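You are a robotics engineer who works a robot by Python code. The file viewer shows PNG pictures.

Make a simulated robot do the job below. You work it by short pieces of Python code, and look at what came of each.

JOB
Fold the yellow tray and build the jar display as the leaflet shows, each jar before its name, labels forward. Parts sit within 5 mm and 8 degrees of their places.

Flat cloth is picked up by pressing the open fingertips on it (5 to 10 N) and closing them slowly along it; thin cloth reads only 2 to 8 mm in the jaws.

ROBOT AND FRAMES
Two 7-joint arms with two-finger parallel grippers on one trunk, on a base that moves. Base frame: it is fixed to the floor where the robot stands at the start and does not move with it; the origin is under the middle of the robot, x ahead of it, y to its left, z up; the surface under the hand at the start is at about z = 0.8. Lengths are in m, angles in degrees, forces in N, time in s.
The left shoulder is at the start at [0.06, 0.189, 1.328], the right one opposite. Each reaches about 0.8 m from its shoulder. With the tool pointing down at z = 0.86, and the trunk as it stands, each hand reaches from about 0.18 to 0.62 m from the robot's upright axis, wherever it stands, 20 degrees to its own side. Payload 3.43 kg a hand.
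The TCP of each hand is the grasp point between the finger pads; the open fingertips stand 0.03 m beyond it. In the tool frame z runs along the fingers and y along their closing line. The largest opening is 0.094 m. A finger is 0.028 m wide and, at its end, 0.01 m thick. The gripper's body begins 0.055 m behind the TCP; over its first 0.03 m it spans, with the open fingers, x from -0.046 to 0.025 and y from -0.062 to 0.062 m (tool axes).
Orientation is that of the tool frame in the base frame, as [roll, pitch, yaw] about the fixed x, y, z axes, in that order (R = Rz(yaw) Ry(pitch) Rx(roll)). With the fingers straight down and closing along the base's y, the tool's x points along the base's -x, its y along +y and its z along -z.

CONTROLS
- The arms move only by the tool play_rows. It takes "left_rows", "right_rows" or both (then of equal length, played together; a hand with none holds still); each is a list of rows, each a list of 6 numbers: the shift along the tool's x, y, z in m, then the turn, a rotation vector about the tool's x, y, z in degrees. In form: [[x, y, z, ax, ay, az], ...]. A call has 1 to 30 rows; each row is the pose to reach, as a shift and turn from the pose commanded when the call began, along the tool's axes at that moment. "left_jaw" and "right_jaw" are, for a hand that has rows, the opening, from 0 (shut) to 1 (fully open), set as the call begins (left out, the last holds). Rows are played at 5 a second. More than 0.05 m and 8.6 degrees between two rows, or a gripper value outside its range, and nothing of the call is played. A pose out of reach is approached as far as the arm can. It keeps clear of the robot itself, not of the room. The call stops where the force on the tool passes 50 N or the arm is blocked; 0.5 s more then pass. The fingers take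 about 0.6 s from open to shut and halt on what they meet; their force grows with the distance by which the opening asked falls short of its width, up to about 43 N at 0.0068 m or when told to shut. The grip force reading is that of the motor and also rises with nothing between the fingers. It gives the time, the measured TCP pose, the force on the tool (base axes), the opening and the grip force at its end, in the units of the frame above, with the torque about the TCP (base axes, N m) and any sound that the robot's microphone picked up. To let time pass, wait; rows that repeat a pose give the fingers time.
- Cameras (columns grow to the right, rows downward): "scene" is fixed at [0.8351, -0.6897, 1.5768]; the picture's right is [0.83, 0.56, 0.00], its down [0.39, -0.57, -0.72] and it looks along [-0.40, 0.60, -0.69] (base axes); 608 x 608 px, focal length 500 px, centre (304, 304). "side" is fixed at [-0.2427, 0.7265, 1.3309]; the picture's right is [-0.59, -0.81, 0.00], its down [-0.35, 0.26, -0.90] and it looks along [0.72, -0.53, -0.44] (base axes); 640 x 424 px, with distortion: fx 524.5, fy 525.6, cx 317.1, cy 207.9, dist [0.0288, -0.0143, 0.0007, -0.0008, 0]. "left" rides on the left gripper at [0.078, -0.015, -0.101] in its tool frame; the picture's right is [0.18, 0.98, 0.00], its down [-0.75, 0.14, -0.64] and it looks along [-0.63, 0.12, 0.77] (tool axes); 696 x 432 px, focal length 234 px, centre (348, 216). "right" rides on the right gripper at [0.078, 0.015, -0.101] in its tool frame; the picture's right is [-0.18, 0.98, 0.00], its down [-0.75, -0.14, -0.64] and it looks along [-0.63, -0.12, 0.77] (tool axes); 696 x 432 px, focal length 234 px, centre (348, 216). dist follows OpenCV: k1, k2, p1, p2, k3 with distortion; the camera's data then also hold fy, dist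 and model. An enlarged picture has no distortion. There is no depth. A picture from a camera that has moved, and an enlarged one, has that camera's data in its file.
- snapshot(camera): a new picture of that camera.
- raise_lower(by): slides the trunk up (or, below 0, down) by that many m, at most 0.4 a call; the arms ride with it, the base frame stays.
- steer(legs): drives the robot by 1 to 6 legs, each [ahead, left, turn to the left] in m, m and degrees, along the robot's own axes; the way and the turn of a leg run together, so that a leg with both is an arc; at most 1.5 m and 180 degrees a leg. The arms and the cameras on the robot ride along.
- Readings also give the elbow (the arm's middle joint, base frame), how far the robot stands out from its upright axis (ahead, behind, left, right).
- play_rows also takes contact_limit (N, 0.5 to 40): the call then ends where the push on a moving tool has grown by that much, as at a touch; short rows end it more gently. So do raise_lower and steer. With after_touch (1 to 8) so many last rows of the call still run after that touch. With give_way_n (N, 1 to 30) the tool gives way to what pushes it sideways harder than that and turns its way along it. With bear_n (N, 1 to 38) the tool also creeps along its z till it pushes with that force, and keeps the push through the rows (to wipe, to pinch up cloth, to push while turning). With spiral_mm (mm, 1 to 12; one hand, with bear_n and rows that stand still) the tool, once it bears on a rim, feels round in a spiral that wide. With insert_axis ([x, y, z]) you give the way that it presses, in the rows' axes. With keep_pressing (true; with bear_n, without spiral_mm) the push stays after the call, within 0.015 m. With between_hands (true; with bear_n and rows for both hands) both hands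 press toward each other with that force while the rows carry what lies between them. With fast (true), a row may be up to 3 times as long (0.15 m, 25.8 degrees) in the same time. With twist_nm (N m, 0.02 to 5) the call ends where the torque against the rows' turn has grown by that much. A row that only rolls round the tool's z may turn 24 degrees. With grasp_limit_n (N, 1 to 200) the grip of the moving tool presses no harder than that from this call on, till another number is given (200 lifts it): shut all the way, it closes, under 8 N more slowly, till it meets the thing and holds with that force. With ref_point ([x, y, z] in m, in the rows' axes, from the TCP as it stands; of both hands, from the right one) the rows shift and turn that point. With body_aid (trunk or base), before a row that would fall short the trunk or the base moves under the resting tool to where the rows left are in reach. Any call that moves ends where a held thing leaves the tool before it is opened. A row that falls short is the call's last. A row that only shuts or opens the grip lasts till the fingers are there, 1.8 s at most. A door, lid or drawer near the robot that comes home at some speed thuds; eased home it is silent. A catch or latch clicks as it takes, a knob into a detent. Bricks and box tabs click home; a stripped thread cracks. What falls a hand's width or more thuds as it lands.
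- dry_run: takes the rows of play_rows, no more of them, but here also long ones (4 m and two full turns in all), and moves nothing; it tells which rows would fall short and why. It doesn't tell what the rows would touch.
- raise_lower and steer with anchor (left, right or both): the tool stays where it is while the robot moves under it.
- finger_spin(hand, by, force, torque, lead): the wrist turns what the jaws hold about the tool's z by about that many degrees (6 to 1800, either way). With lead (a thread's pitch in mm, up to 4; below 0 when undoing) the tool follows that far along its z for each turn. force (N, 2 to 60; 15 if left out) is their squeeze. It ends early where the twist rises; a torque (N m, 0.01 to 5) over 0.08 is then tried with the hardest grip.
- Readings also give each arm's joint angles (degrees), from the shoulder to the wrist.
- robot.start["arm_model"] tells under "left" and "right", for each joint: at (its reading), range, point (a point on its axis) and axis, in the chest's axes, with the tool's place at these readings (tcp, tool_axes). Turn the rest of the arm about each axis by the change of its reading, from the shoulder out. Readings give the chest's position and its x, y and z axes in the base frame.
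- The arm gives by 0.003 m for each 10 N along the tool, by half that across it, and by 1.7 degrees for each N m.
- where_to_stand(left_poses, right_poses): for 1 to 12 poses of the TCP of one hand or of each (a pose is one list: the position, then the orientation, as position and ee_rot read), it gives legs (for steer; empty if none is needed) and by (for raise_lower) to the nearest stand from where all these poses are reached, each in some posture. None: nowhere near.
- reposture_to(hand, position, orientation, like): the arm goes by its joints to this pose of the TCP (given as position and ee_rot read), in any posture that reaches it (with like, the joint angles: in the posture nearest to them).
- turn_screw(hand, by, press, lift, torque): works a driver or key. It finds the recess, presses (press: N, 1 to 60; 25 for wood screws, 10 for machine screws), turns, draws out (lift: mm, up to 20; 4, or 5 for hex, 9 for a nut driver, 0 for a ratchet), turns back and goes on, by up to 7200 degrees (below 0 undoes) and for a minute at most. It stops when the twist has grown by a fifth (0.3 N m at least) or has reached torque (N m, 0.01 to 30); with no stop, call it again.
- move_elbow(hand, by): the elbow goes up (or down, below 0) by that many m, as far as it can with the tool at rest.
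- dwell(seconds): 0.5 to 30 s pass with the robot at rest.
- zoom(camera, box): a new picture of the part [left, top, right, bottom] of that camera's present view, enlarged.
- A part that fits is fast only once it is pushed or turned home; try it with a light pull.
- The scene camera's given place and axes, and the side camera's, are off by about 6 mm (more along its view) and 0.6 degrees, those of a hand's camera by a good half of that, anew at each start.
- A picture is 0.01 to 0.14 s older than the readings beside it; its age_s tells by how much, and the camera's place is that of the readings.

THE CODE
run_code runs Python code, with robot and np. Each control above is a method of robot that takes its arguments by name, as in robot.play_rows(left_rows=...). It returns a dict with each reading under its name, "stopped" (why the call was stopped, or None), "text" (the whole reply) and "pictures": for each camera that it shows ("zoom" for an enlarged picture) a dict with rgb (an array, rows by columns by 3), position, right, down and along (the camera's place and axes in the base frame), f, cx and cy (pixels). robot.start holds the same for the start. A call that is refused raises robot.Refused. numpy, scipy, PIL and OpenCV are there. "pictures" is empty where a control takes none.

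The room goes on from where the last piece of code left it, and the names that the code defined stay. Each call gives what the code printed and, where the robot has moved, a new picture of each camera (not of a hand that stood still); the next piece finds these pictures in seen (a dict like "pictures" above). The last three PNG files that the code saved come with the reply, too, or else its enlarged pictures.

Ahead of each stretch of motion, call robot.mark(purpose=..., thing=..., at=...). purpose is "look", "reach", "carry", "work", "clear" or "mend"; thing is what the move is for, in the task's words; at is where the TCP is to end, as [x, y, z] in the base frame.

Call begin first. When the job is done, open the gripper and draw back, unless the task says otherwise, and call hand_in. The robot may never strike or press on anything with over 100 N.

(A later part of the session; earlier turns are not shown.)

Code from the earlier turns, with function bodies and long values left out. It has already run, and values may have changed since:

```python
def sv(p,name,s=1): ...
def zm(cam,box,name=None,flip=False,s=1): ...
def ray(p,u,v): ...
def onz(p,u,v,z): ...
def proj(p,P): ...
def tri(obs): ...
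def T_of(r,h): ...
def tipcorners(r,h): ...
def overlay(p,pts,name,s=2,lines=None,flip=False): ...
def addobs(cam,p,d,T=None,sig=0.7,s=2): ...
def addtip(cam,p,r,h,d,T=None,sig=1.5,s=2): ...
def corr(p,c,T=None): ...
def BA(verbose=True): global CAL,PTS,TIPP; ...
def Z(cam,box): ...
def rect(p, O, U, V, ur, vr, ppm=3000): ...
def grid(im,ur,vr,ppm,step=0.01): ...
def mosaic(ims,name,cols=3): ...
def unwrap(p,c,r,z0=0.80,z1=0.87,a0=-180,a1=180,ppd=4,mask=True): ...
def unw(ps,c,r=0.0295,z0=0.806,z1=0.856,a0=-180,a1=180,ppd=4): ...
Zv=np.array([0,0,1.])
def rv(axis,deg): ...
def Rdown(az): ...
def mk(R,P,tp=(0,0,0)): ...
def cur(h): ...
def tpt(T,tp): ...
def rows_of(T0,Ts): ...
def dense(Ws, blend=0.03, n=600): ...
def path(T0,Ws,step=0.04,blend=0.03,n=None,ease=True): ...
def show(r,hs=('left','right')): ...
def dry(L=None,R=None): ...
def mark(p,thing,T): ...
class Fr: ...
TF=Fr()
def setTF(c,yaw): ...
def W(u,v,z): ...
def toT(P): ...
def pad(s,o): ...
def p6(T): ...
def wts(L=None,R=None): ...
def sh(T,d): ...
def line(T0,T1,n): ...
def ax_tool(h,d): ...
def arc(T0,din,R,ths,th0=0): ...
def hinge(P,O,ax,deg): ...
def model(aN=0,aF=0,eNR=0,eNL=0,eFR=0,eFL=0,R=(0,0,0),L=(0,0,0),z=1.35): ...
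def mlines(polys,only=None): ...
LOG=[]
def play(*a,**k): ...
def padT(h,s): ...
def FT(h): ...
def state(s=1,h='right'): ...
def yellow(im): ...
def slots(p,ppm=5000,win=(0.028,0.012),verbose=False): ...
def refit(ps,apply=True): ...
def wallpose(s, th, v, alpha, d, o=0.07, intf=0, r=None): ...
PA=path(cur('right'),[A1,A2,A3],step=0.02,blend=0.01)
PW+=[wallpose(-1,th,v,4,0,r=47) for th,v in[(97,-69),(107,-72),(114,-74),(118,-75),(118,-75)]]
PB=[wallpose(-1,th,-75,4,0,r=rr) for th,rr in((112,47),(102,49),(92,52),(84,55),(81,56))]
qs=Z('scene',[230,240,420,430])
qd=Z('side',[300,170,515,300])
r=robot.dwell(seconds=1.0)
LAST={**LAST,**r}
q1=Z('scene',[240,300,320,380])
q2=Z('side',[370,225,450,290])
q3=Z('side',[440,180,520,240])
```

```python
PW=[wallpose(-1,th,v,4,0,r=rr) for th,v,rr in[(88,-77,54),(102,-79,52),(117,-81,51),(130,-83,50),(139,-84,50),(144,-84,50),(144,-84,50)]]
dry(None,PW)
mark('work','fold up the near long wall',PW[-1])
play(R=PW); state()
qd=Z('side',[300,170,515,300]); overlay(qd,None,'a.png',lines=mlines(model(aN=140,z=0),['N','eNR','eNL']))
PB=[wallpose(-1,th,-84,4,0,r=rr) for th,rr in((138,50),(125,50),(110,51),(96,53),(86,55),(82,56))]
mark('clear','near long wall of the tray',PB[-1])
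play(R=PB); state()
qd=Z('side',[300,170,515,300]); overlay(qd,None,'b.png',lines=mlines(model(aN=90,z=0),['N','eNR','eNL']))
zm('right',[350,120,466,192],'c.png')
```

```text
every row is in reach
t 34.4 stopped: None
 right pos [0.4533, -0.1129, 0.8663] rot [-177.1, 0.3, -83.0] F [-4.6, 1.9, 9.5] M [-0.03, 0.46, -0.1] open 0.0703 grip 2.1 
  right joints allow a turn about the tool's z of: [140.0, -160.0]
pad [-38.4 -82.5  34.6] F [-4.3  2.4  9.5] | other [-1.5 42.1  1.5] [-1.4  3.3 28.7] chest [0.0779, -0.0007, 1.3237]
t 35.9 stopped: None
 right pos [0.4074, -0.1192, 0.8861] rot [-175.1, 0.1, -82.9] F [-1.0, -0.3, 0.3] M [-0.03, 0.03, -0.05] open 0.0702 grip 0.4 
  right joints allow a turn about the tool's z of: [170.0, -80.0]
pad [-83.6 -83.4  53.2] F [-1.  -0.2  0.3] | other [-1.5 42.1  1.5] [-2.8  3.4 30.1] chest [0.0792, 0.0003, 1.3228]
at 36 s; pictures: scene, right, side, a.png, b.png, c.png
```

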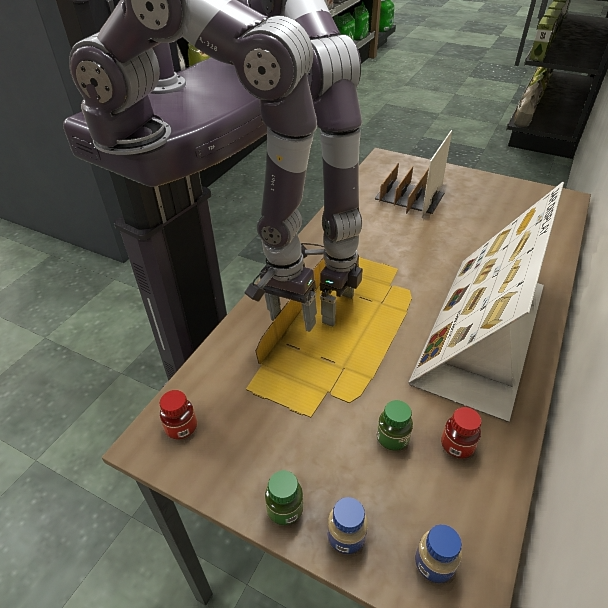

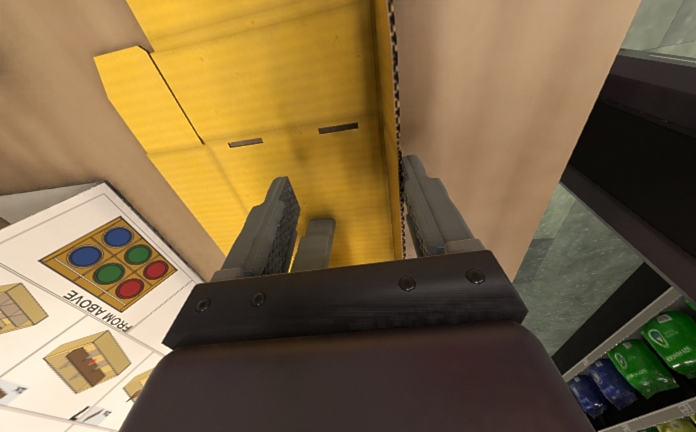

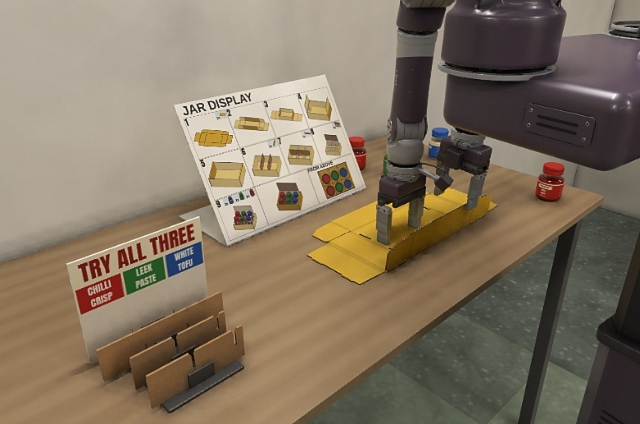

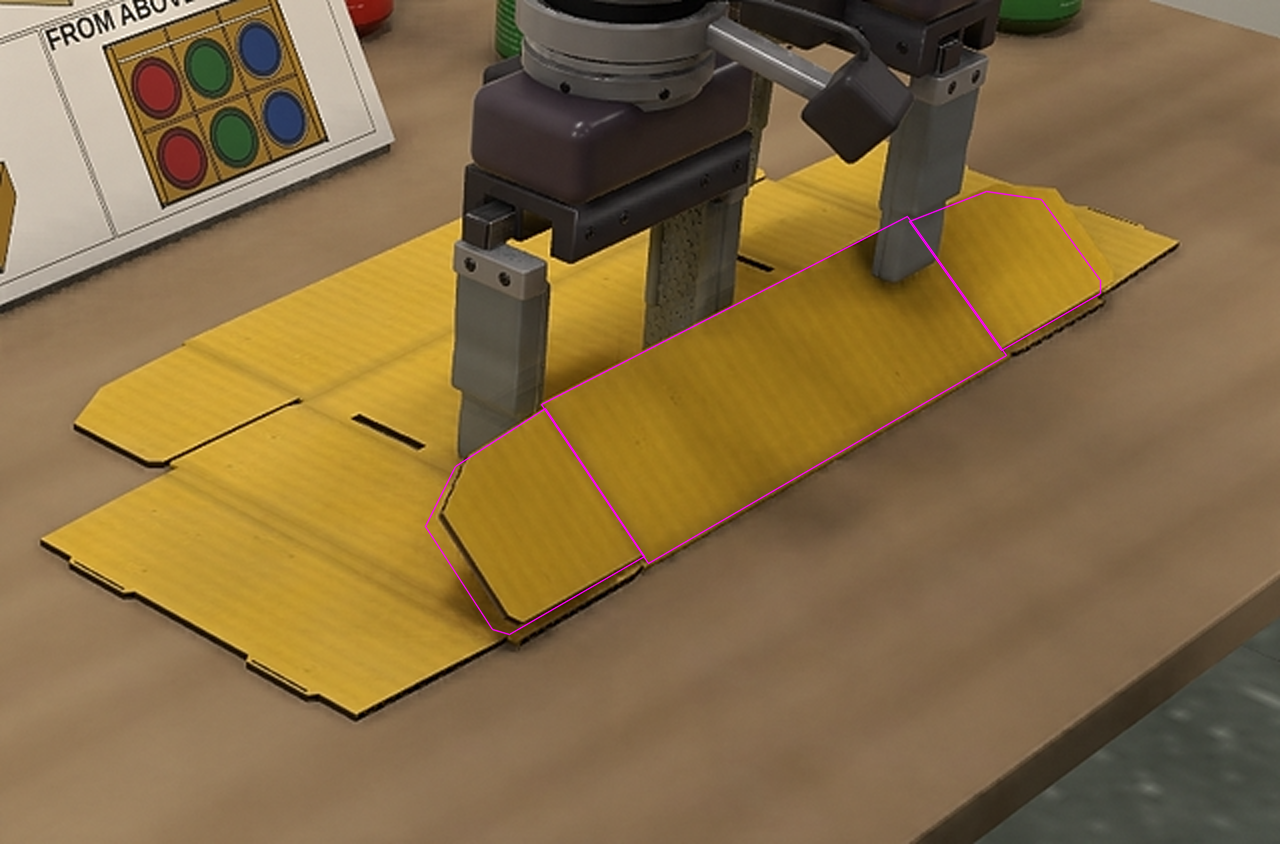

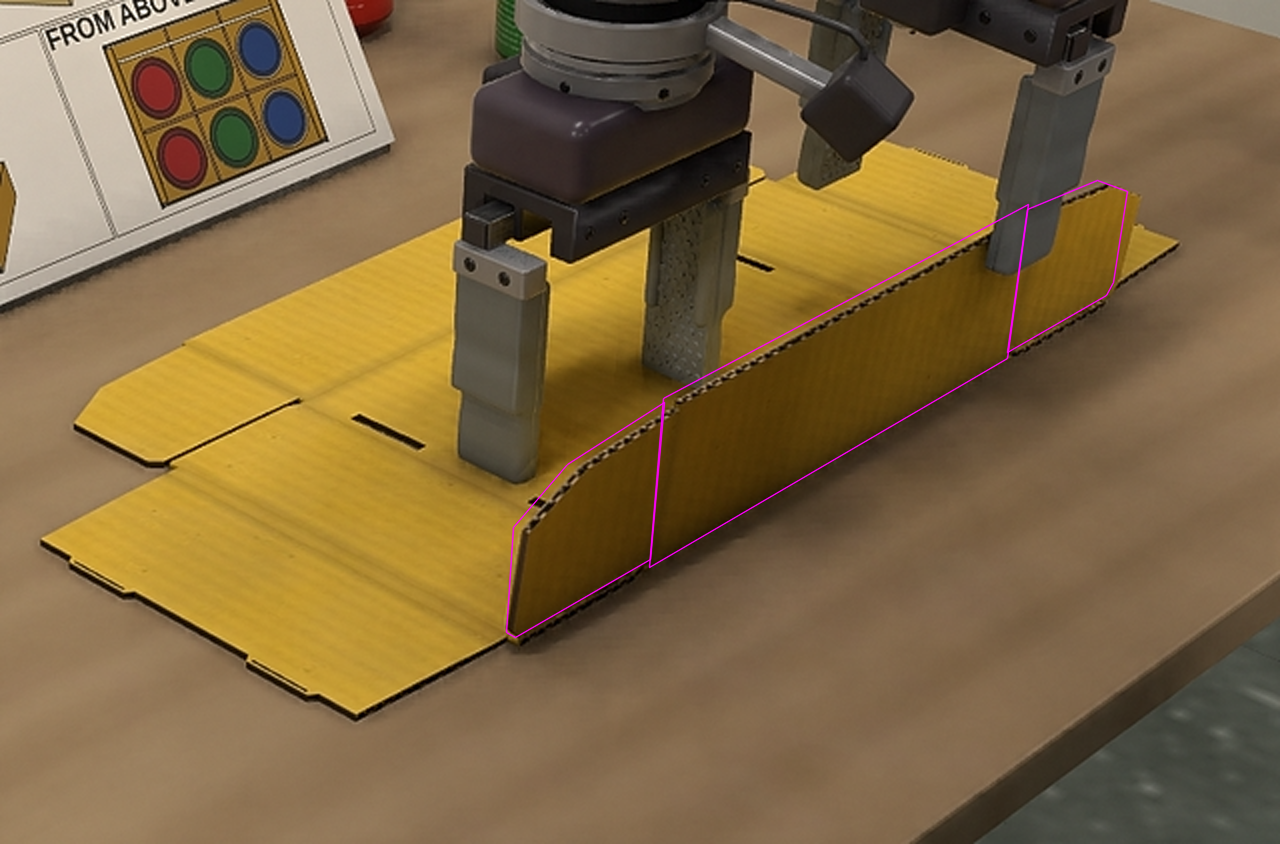

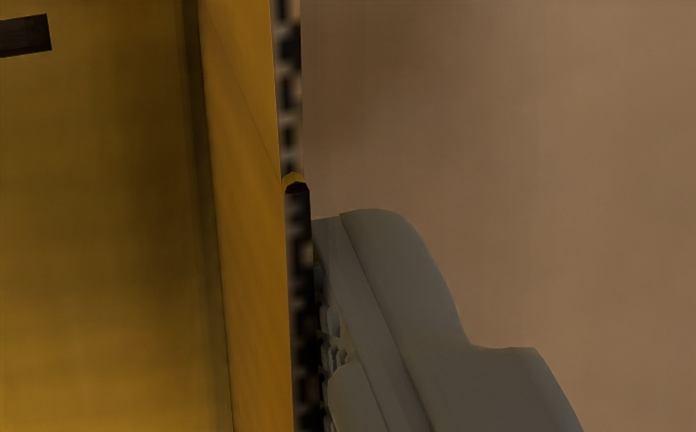

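```python
RN=rv(TF.V,-4)@Rdown(270+TF.yaw); RF=rv(TF.V,4)@Rdown(270+TF.yaw); R0=Rdown(270+TF.yaw)
Ta=mk(RF,W(144,-58,4),pad(-1,.07))
P=path(cur('right'),[mk(RN,W(-99,-84,62),pad(1,.07)),mk(RN,W(-95,-84,82),pad(1,.07)),mk(R0,W(-40,-86,82),pad(1,.07)),mk(RF,W(110,-84,50),pad(-1,.07)),mk(RF,W(145,-60,22),pad(-1,.07)),Ta],step=0.028,blend=0.02)
print(len(P)); dry(None,P+[wallpose(1,16,-60,15,12),wallpose(1,51,-60,12,13),wallpose(1,86,-72,6,15),wallpose(1,117,-81,4,0,r=50),wallpose(1,144,-84,4,0,r=50)])
mark('reach','far long wall of the tray',Ta)
play(R=P); state(-1)
qs=Z('scene',[230,240,420,430]); qd=Z('side',[300,170,515,300]); refit([qs,qd],apply=False)
overlay(qs,None,'a.png',lines=mlines(model(aN=75,z=2.7))); overlay(qd,None,'b.png',lines=mlines(model(aN=75,z=0),['N','eNR','eNL']))
```

```text
11
every row is in reach
t 38.6 stopped: None
 right pos [0.5659, -0.077, 0.8363] rot [175.6, -0.3, -83.3] F [0.1, 0.8, -1.3] M [0.02, -0.01, -0.01] open 0.0701 grip 0.1 
  right joints allow a turn about the tool's z of: [250.0, -90.0]
pad [143.9 -60.7   3.7] F [ 0.2  0.8 -1.3] | other [-1.5 42.1  1.5] [-3.2  2.5 31.3] chest [0.0796, 0.0004, 1.3231]
{'sRN': [-0.1, -0.1], 'sRF': [0.7, -0.5]}
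{'sLF': [0.2, 0.6]}
shift [ 0.2464 -0.014 ] turn 0.03485537463922496
at 39 s; pictures: scene, right, side, a.png, b.png
```

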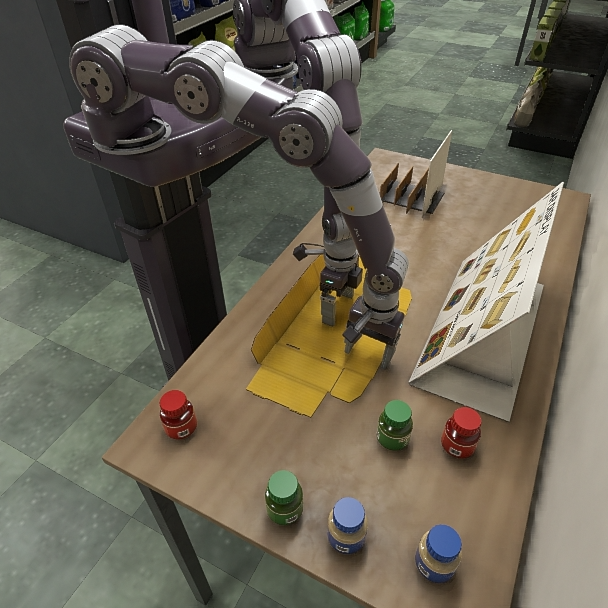

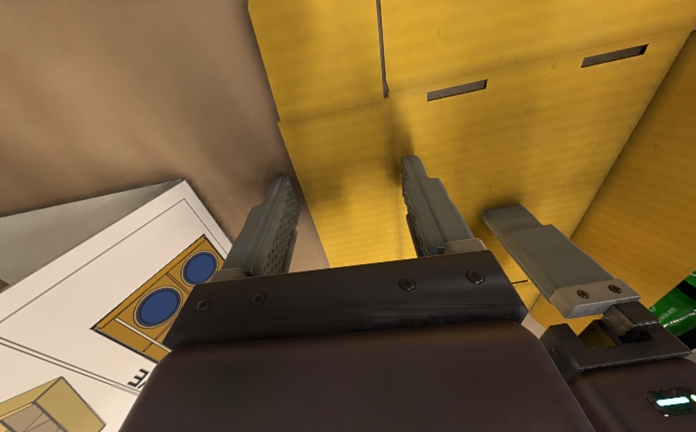

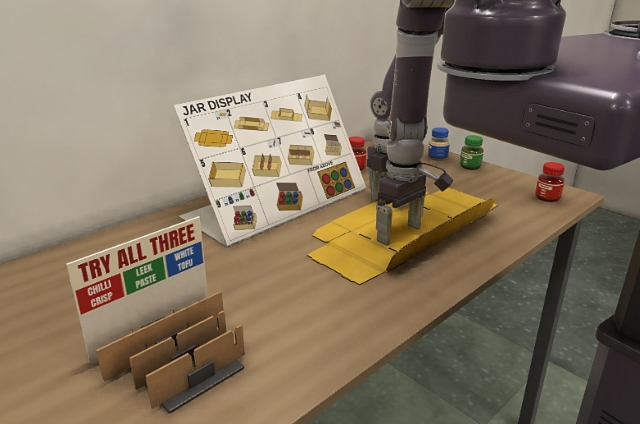

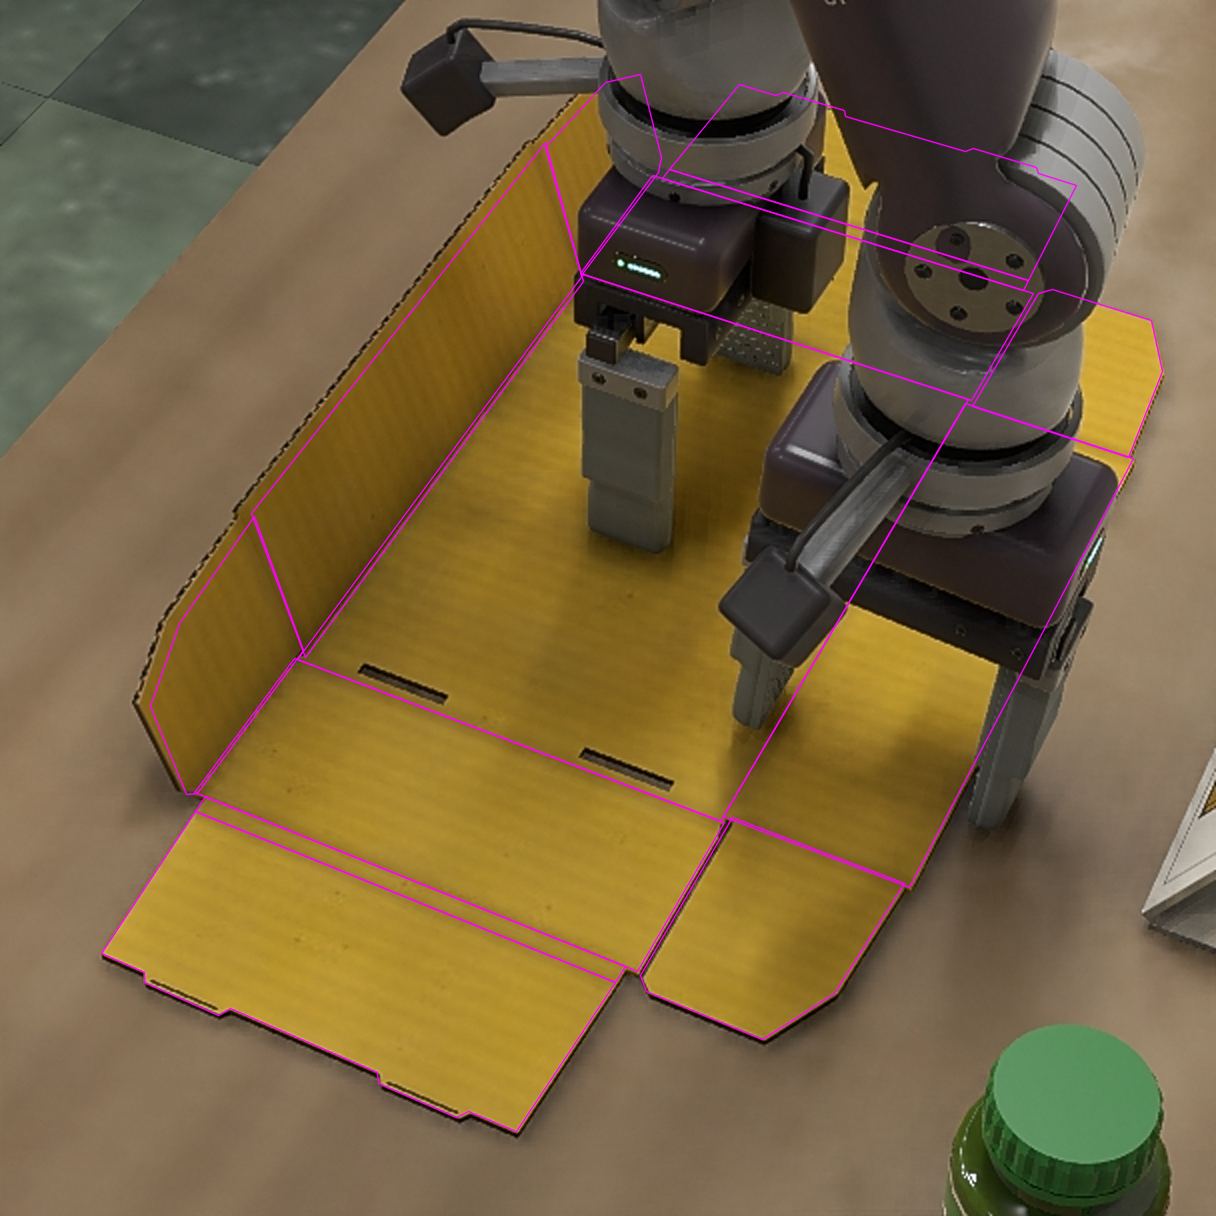

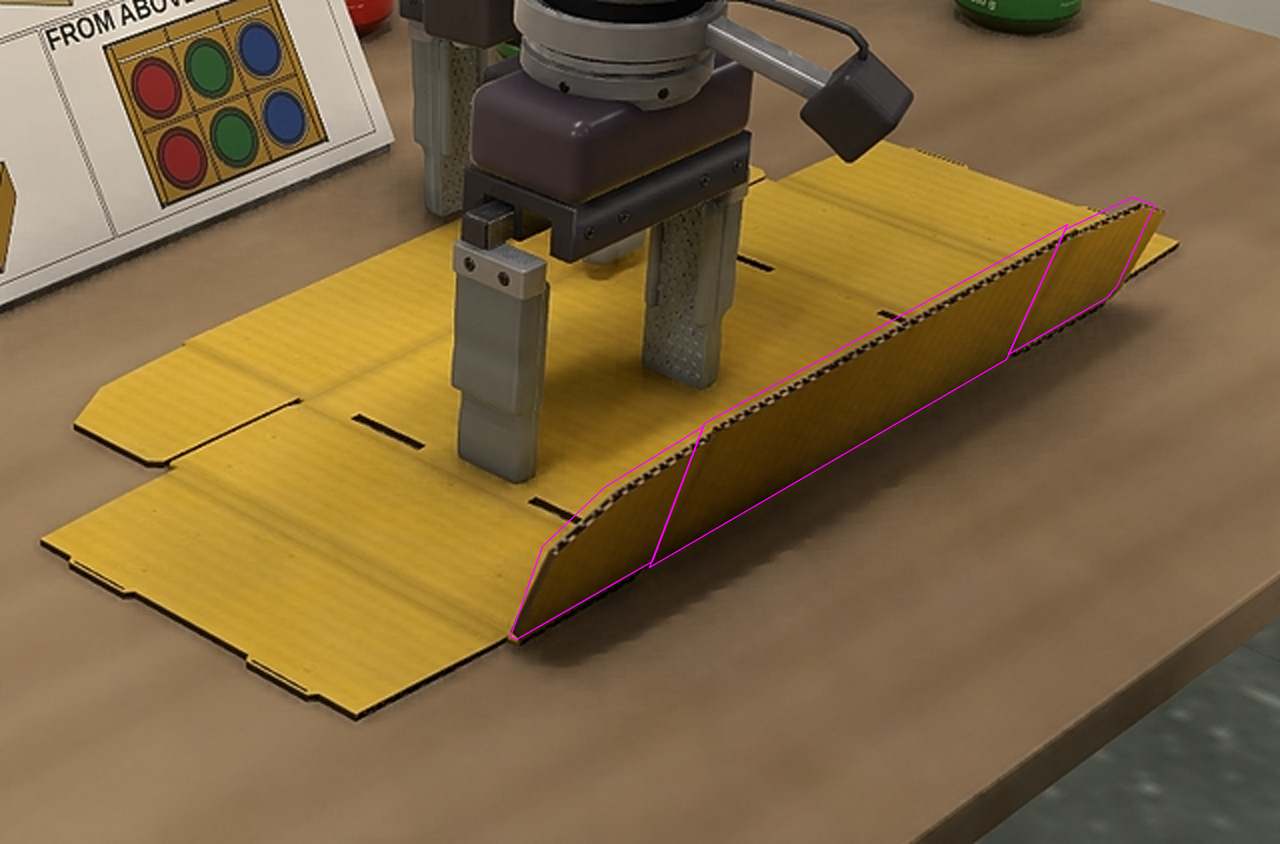

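```python
T1=mk(RF,W(142.5,-60,1),pad(-1,.07)); T2=mk(RF,W(142.5,-60,-4),pad(-1,.07))
mark('reach','far long wall of the tray',T2)
play(R=[T1]+line(T1,T2,10),contact_limit=2.5,quiet=True); print(LAST['stopped']); state(-1)
T0=cur('right'); T2=sh(T0,-TF.U*0.003+Zv*0.0002)
play(R=line(T0,T2,2)+[T2]*4,bear_n=8.5,insert_axis=ax_tool('right',-TF.U),quiet=True); state(-1)
if FT('right')[0]>5.5:
    T0=cur('right')
    P=arc(T0,-TF.U,0.0624,[2,6,12,19,27,35,42,46])
    mark('work','fold up the far long wall',P[-1])
    r=play(R=P,bear_n=8.5,insert_axis=ax_tool('right',-TF.U)); state(-1)
zm('right',[230,130,346,202],'a.png')
qs=Z('scene',[230,240,420,430]); qd=Z('side',[300,170,515,300]); refit([qs,qd],apply=False)
overlay(qs,None,'b.png',lines=mlines(model(aN=71,aF=45,z=2.7)))
```

```text
stopped in row 3 (right hand): the force on the tool changed by as much as was asked; the commanded pose now lies on the row's line, as far along as the tool got
pad [142.9 -59.9   1. ] F [ 0.5 -0.3  0.4] | other [-1.5 42.1  1.5] [-2.7  1.7 30.4] chest [0.0796, 0.0004, 1.323]
pad [139.2 -59.4   1.8] F [ 9.2 -2.7  0.5] | other [-1.5 42.   1.5] [-2.   2.7 28.6] chest [0.0811, 0.0003, 1.3236]
t 43.4 stopped: None
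 right pos [0.5257, -0.0807, 0.8786] rot [176.3, 0.2, -83.2] F [-0.1, 0.3, -0.2] M [0.0, -0.02, 0.0] open 0.0702 grip 0.0 
  right joints allow a turn about the tool's z of: [110.0, -80.0]
pad [104.  -59.2  46.4] F [-0.1  0.3 -0.2] | other [-1.7 42.   1.5] [-2.9  1.9 30.2] chest [0.0793, -0.0008, 1.3224]
{'sRN': [-1.0, -0.4], 'sRF': [-0.2, -0.5]}
{'sLF': [0.5, -0.4]}
shift [-0.055  -0.3564] turn -0.2808044376868963
at 43 s; pictures: scene, right, side, a.png, b.png
```

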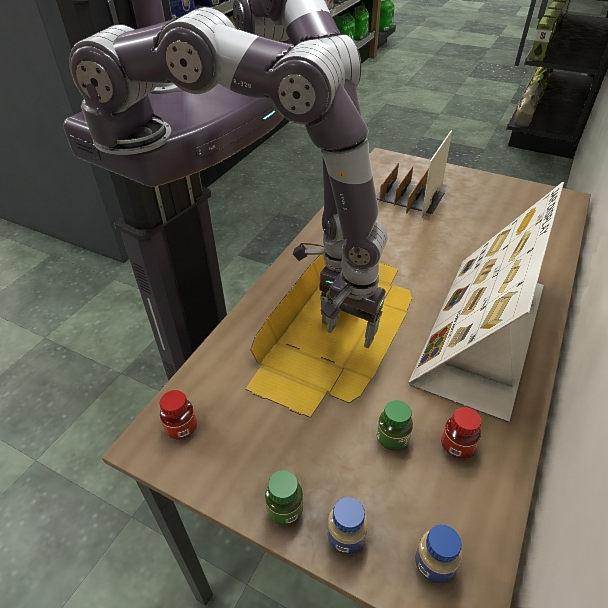

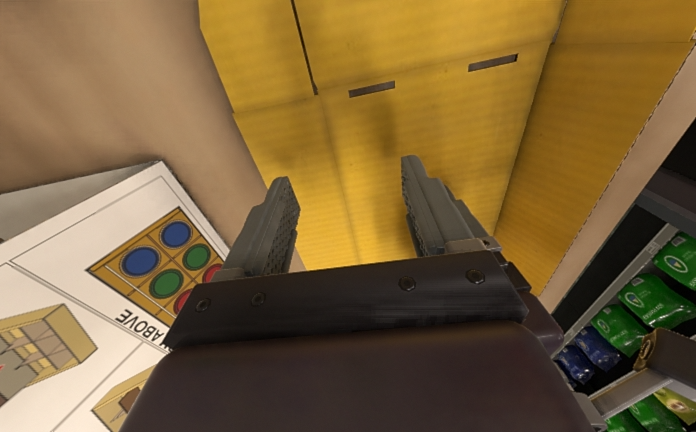

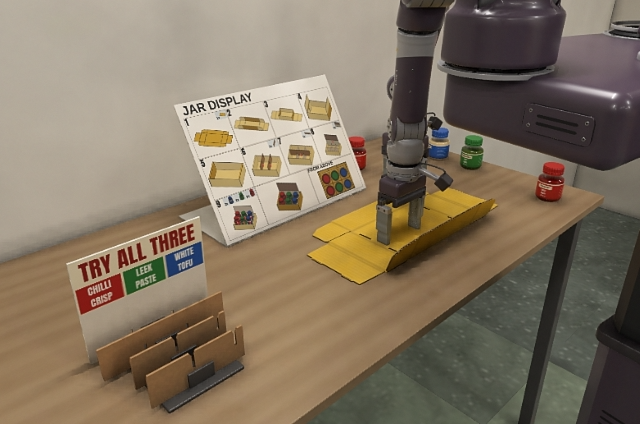

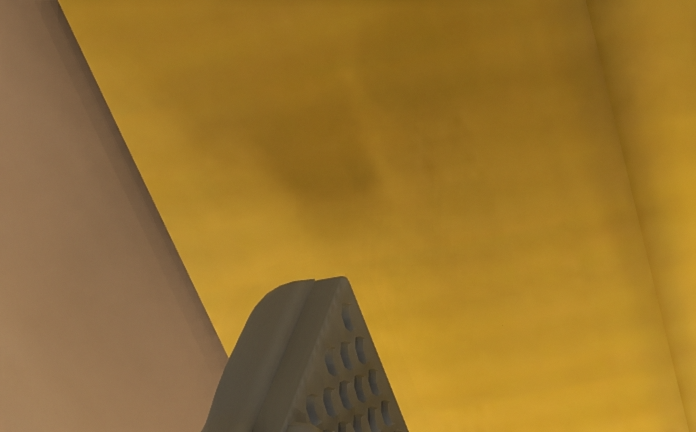

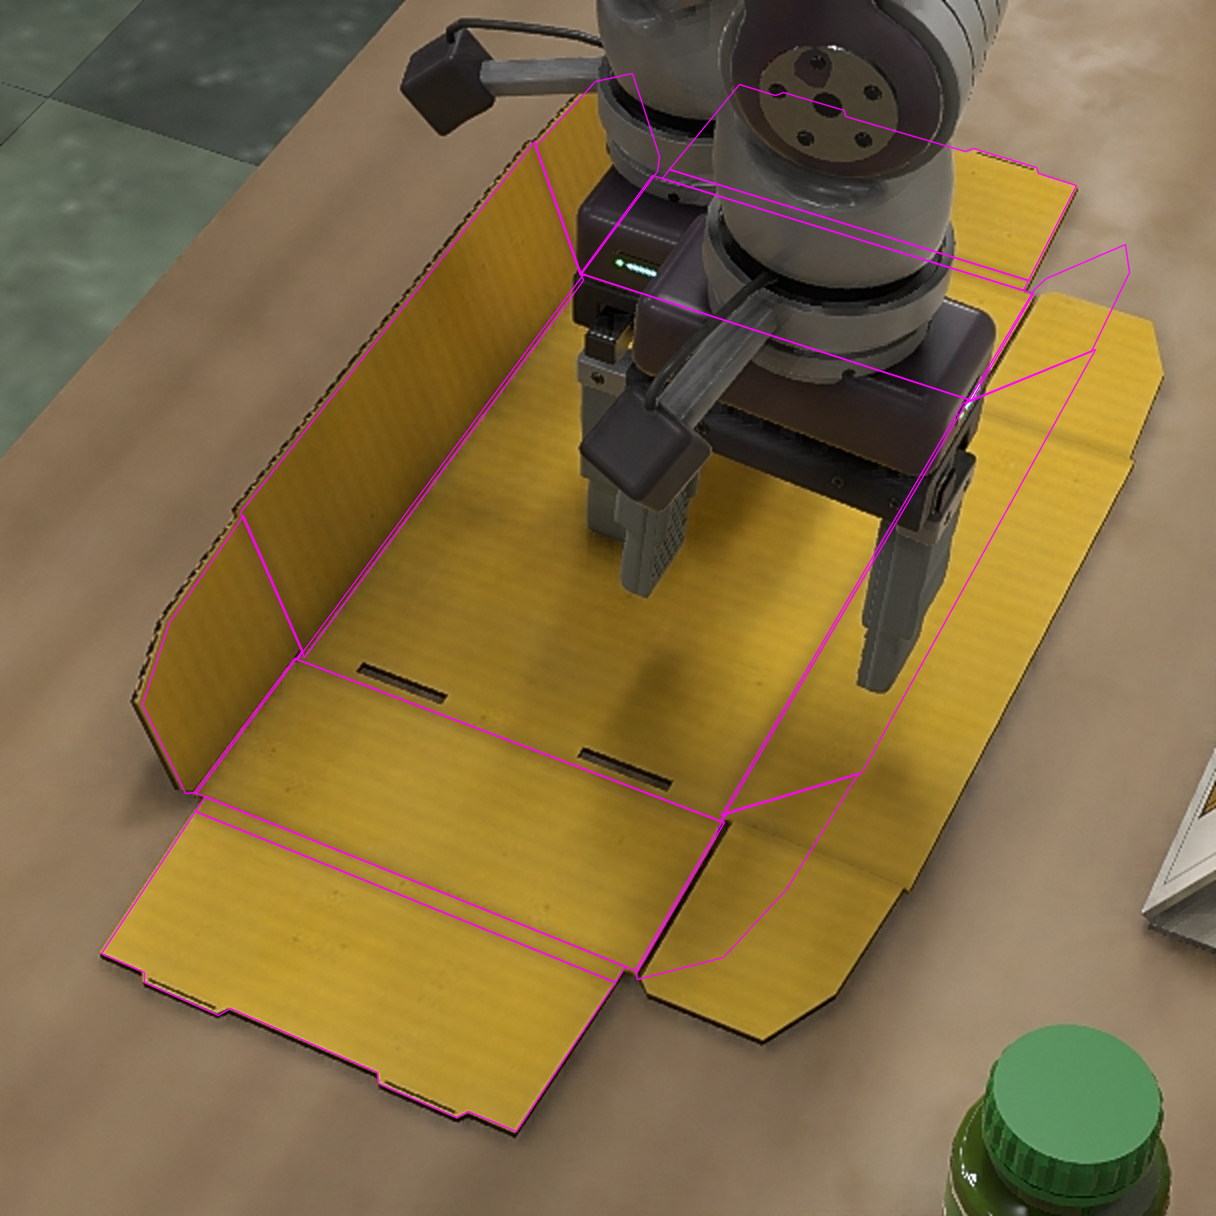

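```python
Ta=mk(RF,W(143,-60,3),pad(-1,.07))
P=path(cur('right'),[mk(RF,W(145,-60,20),pad(-1,.07)),Ta],step=0.02,blend=0.015)
mark('mend','far long wall of the tray',Ta)
play(R=P,quiet=True); state(-1)
T1=mk(RF,W(142.5,-60,1),pad(-1,.07)); T2=mk(RF,W(142.5,-60,-5),pad(-1,.07))
play(R=line(cur('right'),T1,2)+line(T1,T2,9),contact_limit=5,quiet=True); print(LAST['stopped']); state(-1)
T0=cur('right'); T2=sh(T0,-TF.U*0.003-Zv*0.0002)
play(R=line(T0,T2,2)+[T2]*4,bear_n=9,insert_axis=ax_tool('right',-TF.U),quiet=True); state(-1)
zm('right',[230,130,346,202],'a.png')
zm('scene',[345,320,425,400],'b.png')
```

```text
pad [141.2 -62.4   1.4] F [-0.3  0.1  0.2] | other [-1.6 42.   1.5] [-2.7  1.9 30.4] chest [0.0793, -0.0009, 1.3224]
stopped in row 8 (right hand): the force on the tool changed by as much as was asked; the commanded pose now lies on the row's line, as far along as the tool got
pad [146.  -58.3   1.4] F [-0.3  0.2  0.8] | other [-1.5 42.   1.5] [-1.5  2.  30.6] chest [0.0792, -0.0009, 1.3224]
pad [138.7 -57.7   1.9] F [ 9.1 -2.4  0. ] | other [-1.6 42.1  1.5] [-3.   2.1 28.2] chest [0.0804, -0.0003, 1.3241]
at 49 s; pictures: scene, right, side, a.png, b.png
```

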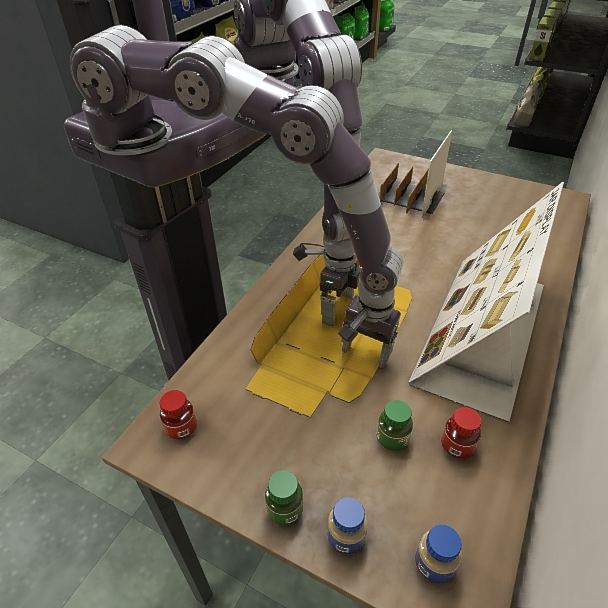

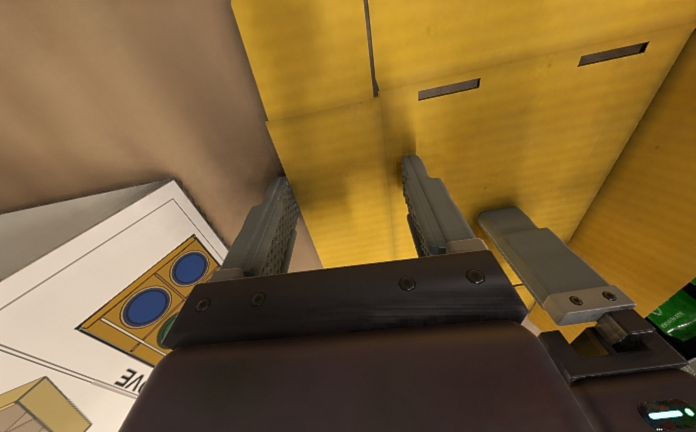

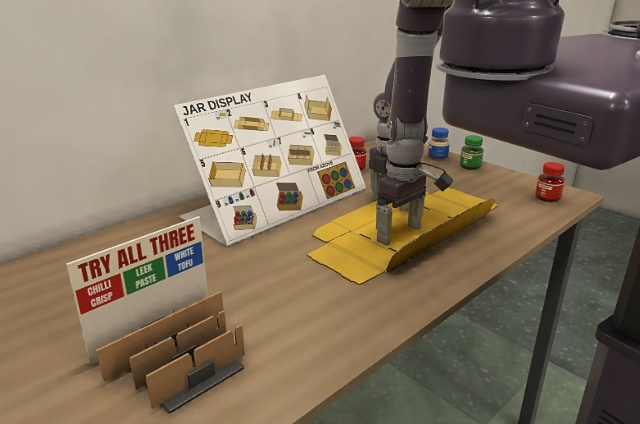

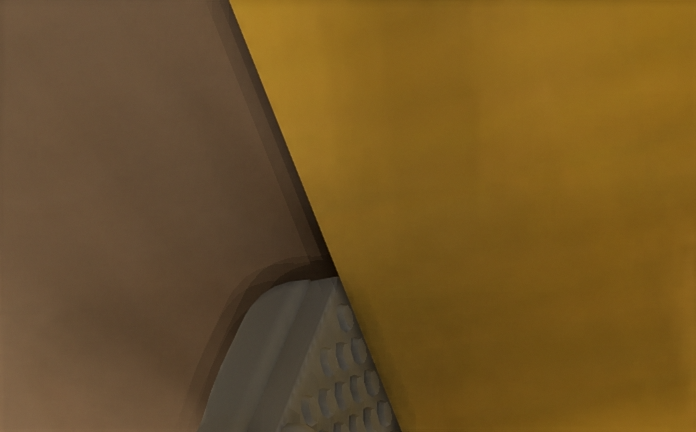

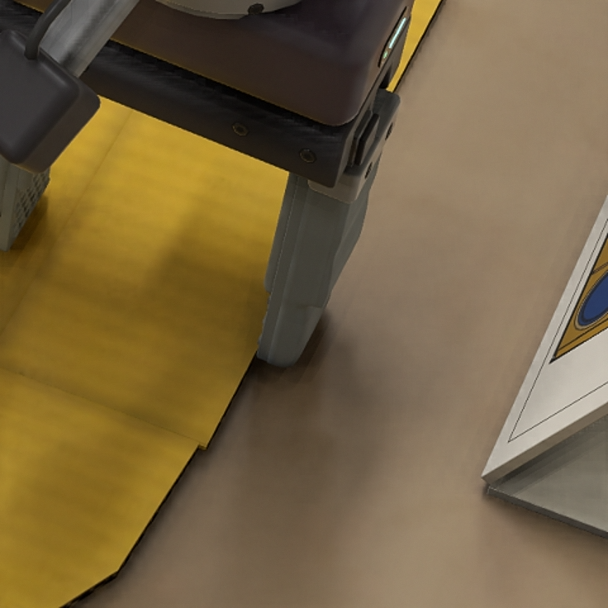

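```python
T0=cur('right'); Ts=sh(T0,-Zv*0.0005)
P=[sh(T0,-Zv*0.0025),sh(T0,-Zv*0.0035)]+arc(Ts,-TF.U,0.0624,[8,22,37,50])
mark('work','fold up the far long wall',P[-1])
r=play(R=P); state(-1)
zm('right',[230,130,346,202],'a.png')
qs=Z('scene',[230,240,420,430]); qd=Z('side',[300,170,515,300]); refit([qs,qd],apply=False)
overlay(qs,None,'b.png',lines=mlines(model(aN=71,aF=16,z=2.7)))
```

```text
t 50.2 stopped: None
 right pos [0.5329, -0.0783, 0.8805] rot [175.8, -0.1, -83.2] F [-0.4, 0.1, -0.1] M [0.0, -0.04, -0.01] open 0.0701 grip 0.0 
  right joints allow a turn about the tool's z of: [100.0, -90.0]
pad [111.1 -57.8  48. ] F [-0.4  0.1 -0.1] | other [-1.7 42.   1.5] [-2.9  2.4 30.4] chest [0.0801, -0.0003, 1.323]
{'sRN': [-1.6, -0.3], 'sRF': [-0.8, -0.6]}
{'sLF': [0.5, -0.6]}
shift [-0.3815 -0.3696] turn -0.44656734727265307
at 50 s; pictures: scene, right, side, a.png, b.png
```

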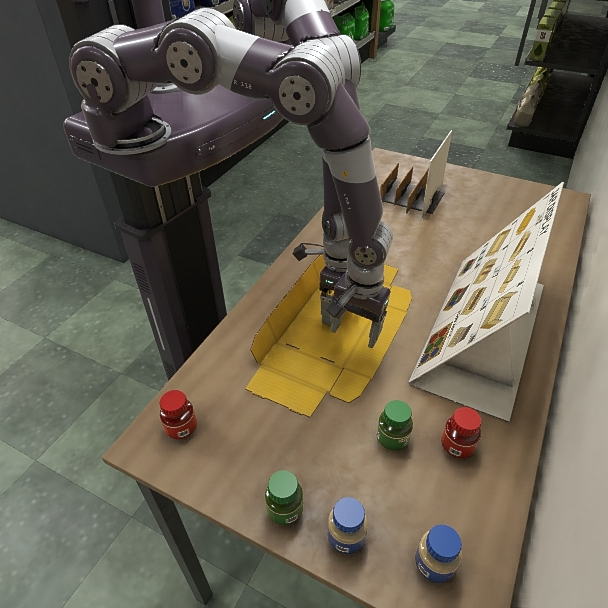

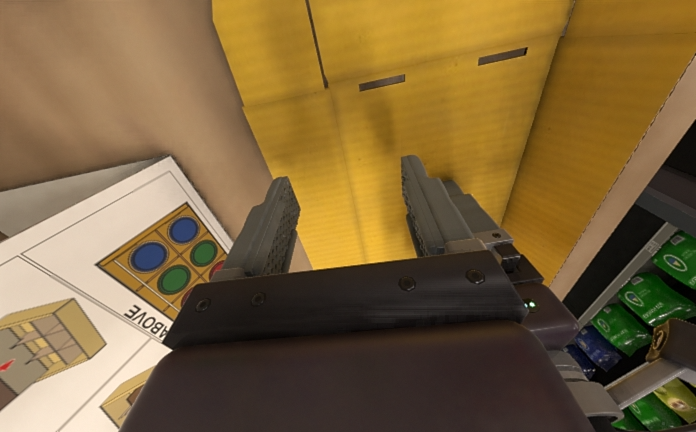

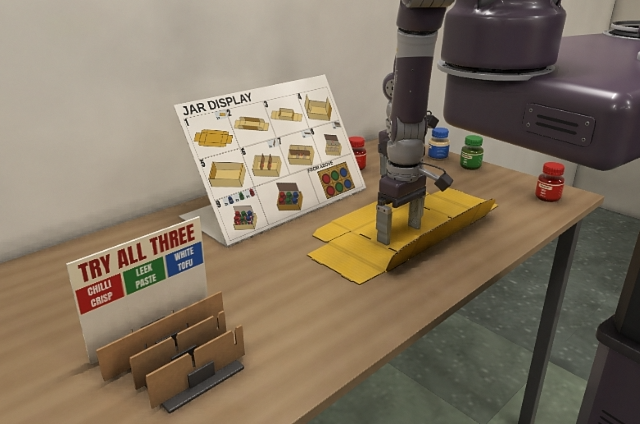

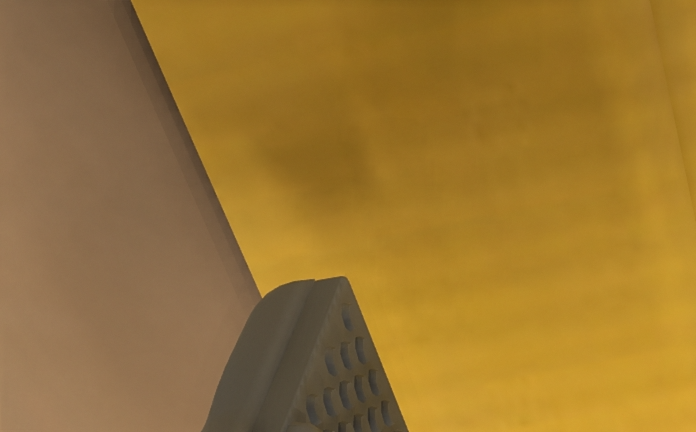

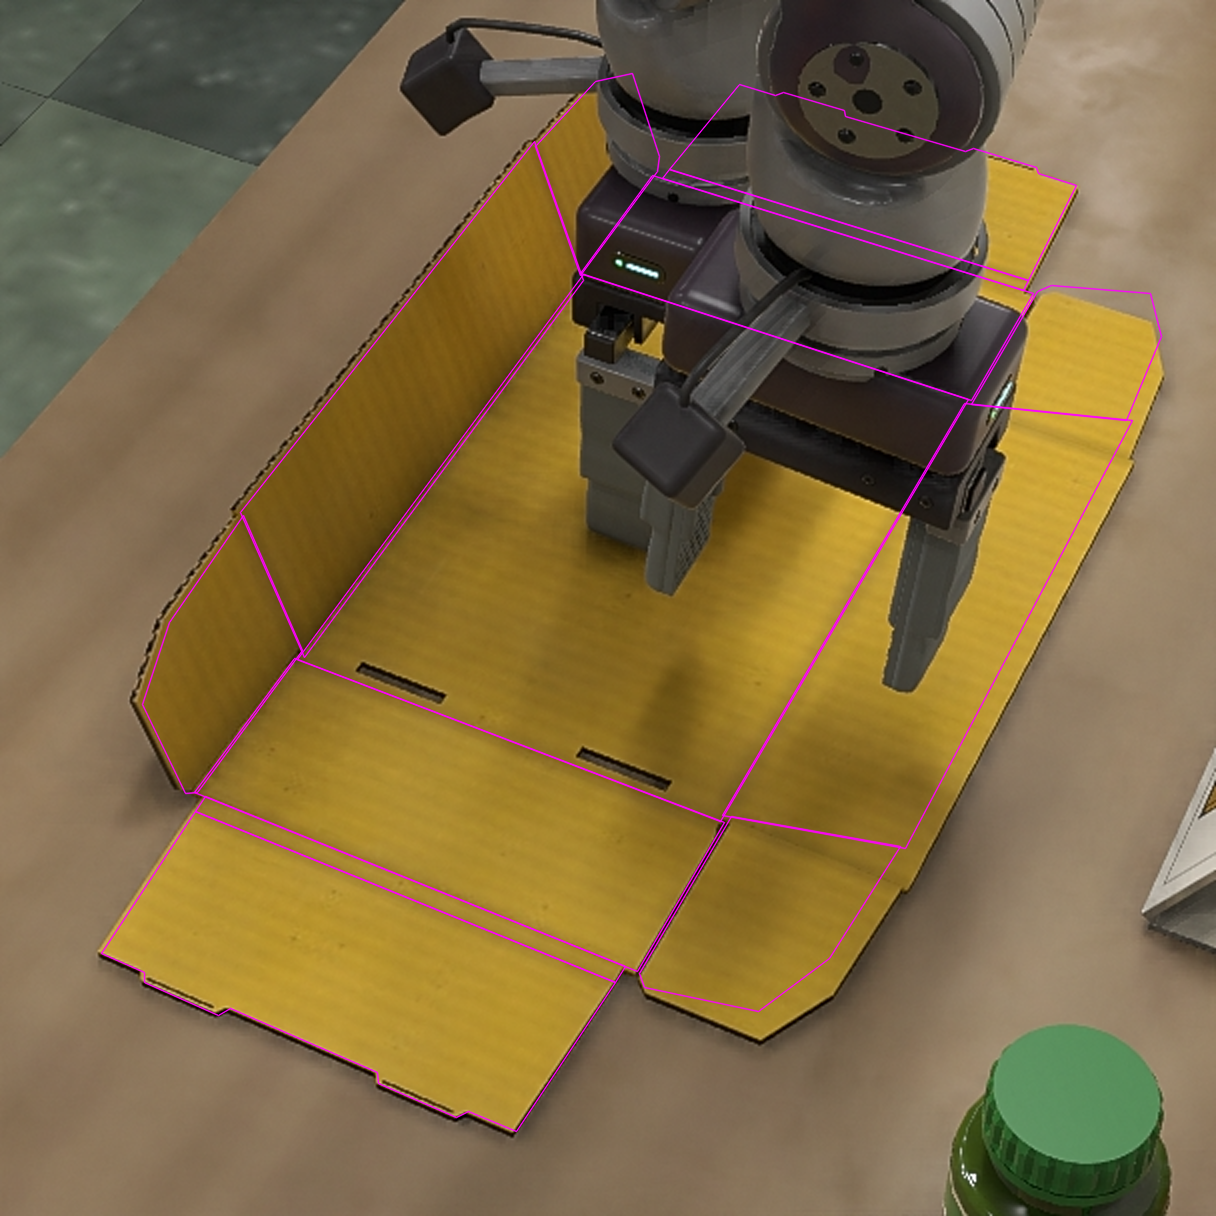

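```python
refit([qs,qd]); RF=rv(TF.V,4)@Rdown(270+TF.yaw)
for l in LOG[-8:]: print(l['t'],l['right_ee_rot'],l['right_wrist_force'],l['right_ft_torque'],l['right_finger_force'],l['right_opening'])
Ta=mk(RF,W(143,-58,3.5),pad(-1,.07))
P=path(cur('right'),[mk(RF,W(145,-58,20),pad(-1,.07)),Ta],step=0.02,blend=0.015)
mark('mend','far long wall of the tray',Ta)
play(R=P,quiet=True); state(-1)
T0=cur('right'); T2=sh(T0,-Zv*0.008)
play(R=line(T0,T2,10),contact_limit=4,quiet=True); print(LAST['stopped']); state(-1)
T0=cur('right'); T2=sh(T0,-TF.U*0.003-Zv*0.0008)
play(R=line(T0,T2,2)+[T2]*4,bear_n=9,insert_axis=ax_tool('right',-TF.U),quiet=True); state(-1)
qa=Z('scene',[365,345,405,385]); ra=Z('right',[250,150,328,198])
T0=cur('right')
P=arc(T0,-TF.U,0.0624,[0.7,1.7,3,4.5,6])
mark('work','fold up the far long wall',P[-1])
r=play(R=P,bear_n=9,insert_axis=ax_tool('right',-TF.U)); state(-1)
qb=Z('scene',[365,345,405,385]); rb=Z('right',[250,150,328,198])
mosaic([qa['rgb'],qb['rgb'],ra['rgb'],rb['rgb']],'a.png',cols=2)
```

```text
{'sRN': [-1.6, -0.3], 'sRF': [-0.8, -0.6]}
{'sLF': [0.5, -0.6]}
shift [-0.3815 -0.3696] turn -0.44656734727265307
38.6 [175.6, -0.3, -83.3] [0.1, 0.8, -1.3] [0.02, -0.01, -0.01] 0.1 0.0701
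39.8 [176.3, -0.1, -83.2] [0.5, -0.2, 0.4] [-0.02, -0.03, 0.0] 0.1 0.0701
41.3 [177.2, 0.2, -83.3] [9.5, -1.6, 0.5] [-0.02, -0.31, -0.04] 4.8 0.0712
43.4 [176.3, 0.2, -83.2] [-0.1, 0.3, -0.2] [0.0, -0.02, 0.0] 0.0 0.0702
45.0 [176.2, 0.2, -83.2] [-0.3, 0.1, 0.2] [-0.02, 0.03, -0.03] 0.0 0.0702
47.1 [175.9, -0.2, -83.1] [-0.3, 0.2, 0.8] [0.0, -0.03, 0.0] 0.0 0.0702
48.5 [176.6, -0.2, -83.2] [9.3, -1.3, 0.0] [0.03, -0.3, -0.03] 4.3 0.0711
50.2 [175.8, -0.1, -83.2] [-0.4, 0.1, -0.1] [0.0, -0.04, -0.01] 0.0 0.0701
pad [144.6 -58.8   1.6] F [-0.5 -0.3 -0.4] | other [-1.7 42.3  1.5] [-2.7  3.2 30.9] chest [0.0802, -0.0003, 1.3231]
stopped in row 8 (right hand): the force on the tool changed by as much as was asked; the commanded pose now lies on the row's line, as far along as the tool got
pad [144.9 -57.2   0.8] F [-1.3 -0.1  0.9] | other [-1.6 42.3  1.5] [-1.3  2.1 30.3] chest [0.0799, -0.0003, 1.323]
pad [140.  -57.5   2.1] F [10.2  0.1  0. ] | other [-1.7 42.3  1.5] [-5.3  0.7 29.3] chest [0.0814, -0.0001, 1.3239]
t 56.4 stopped: None
 right pos [0.5603, -0.0773, 0.8388] rot [177.0, -0.1, -83.2] F [7.2, 0.1, -1.1] M [0.01, -0.18, -0.02] open 0.0711 grip 3.8 
  right joints allow a turn about the tool's z of: [250.0, -90.0]
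pad [140.4 -58.7   7. ] F [ 7.2 -0.7 -1.1] | other [-1.8 42.3  1.5] [-5.   0.1 28.6] chest [0.0812, -0.0001, 1.3239]
at 56 s; pictures: scene, right, side, a.png
```

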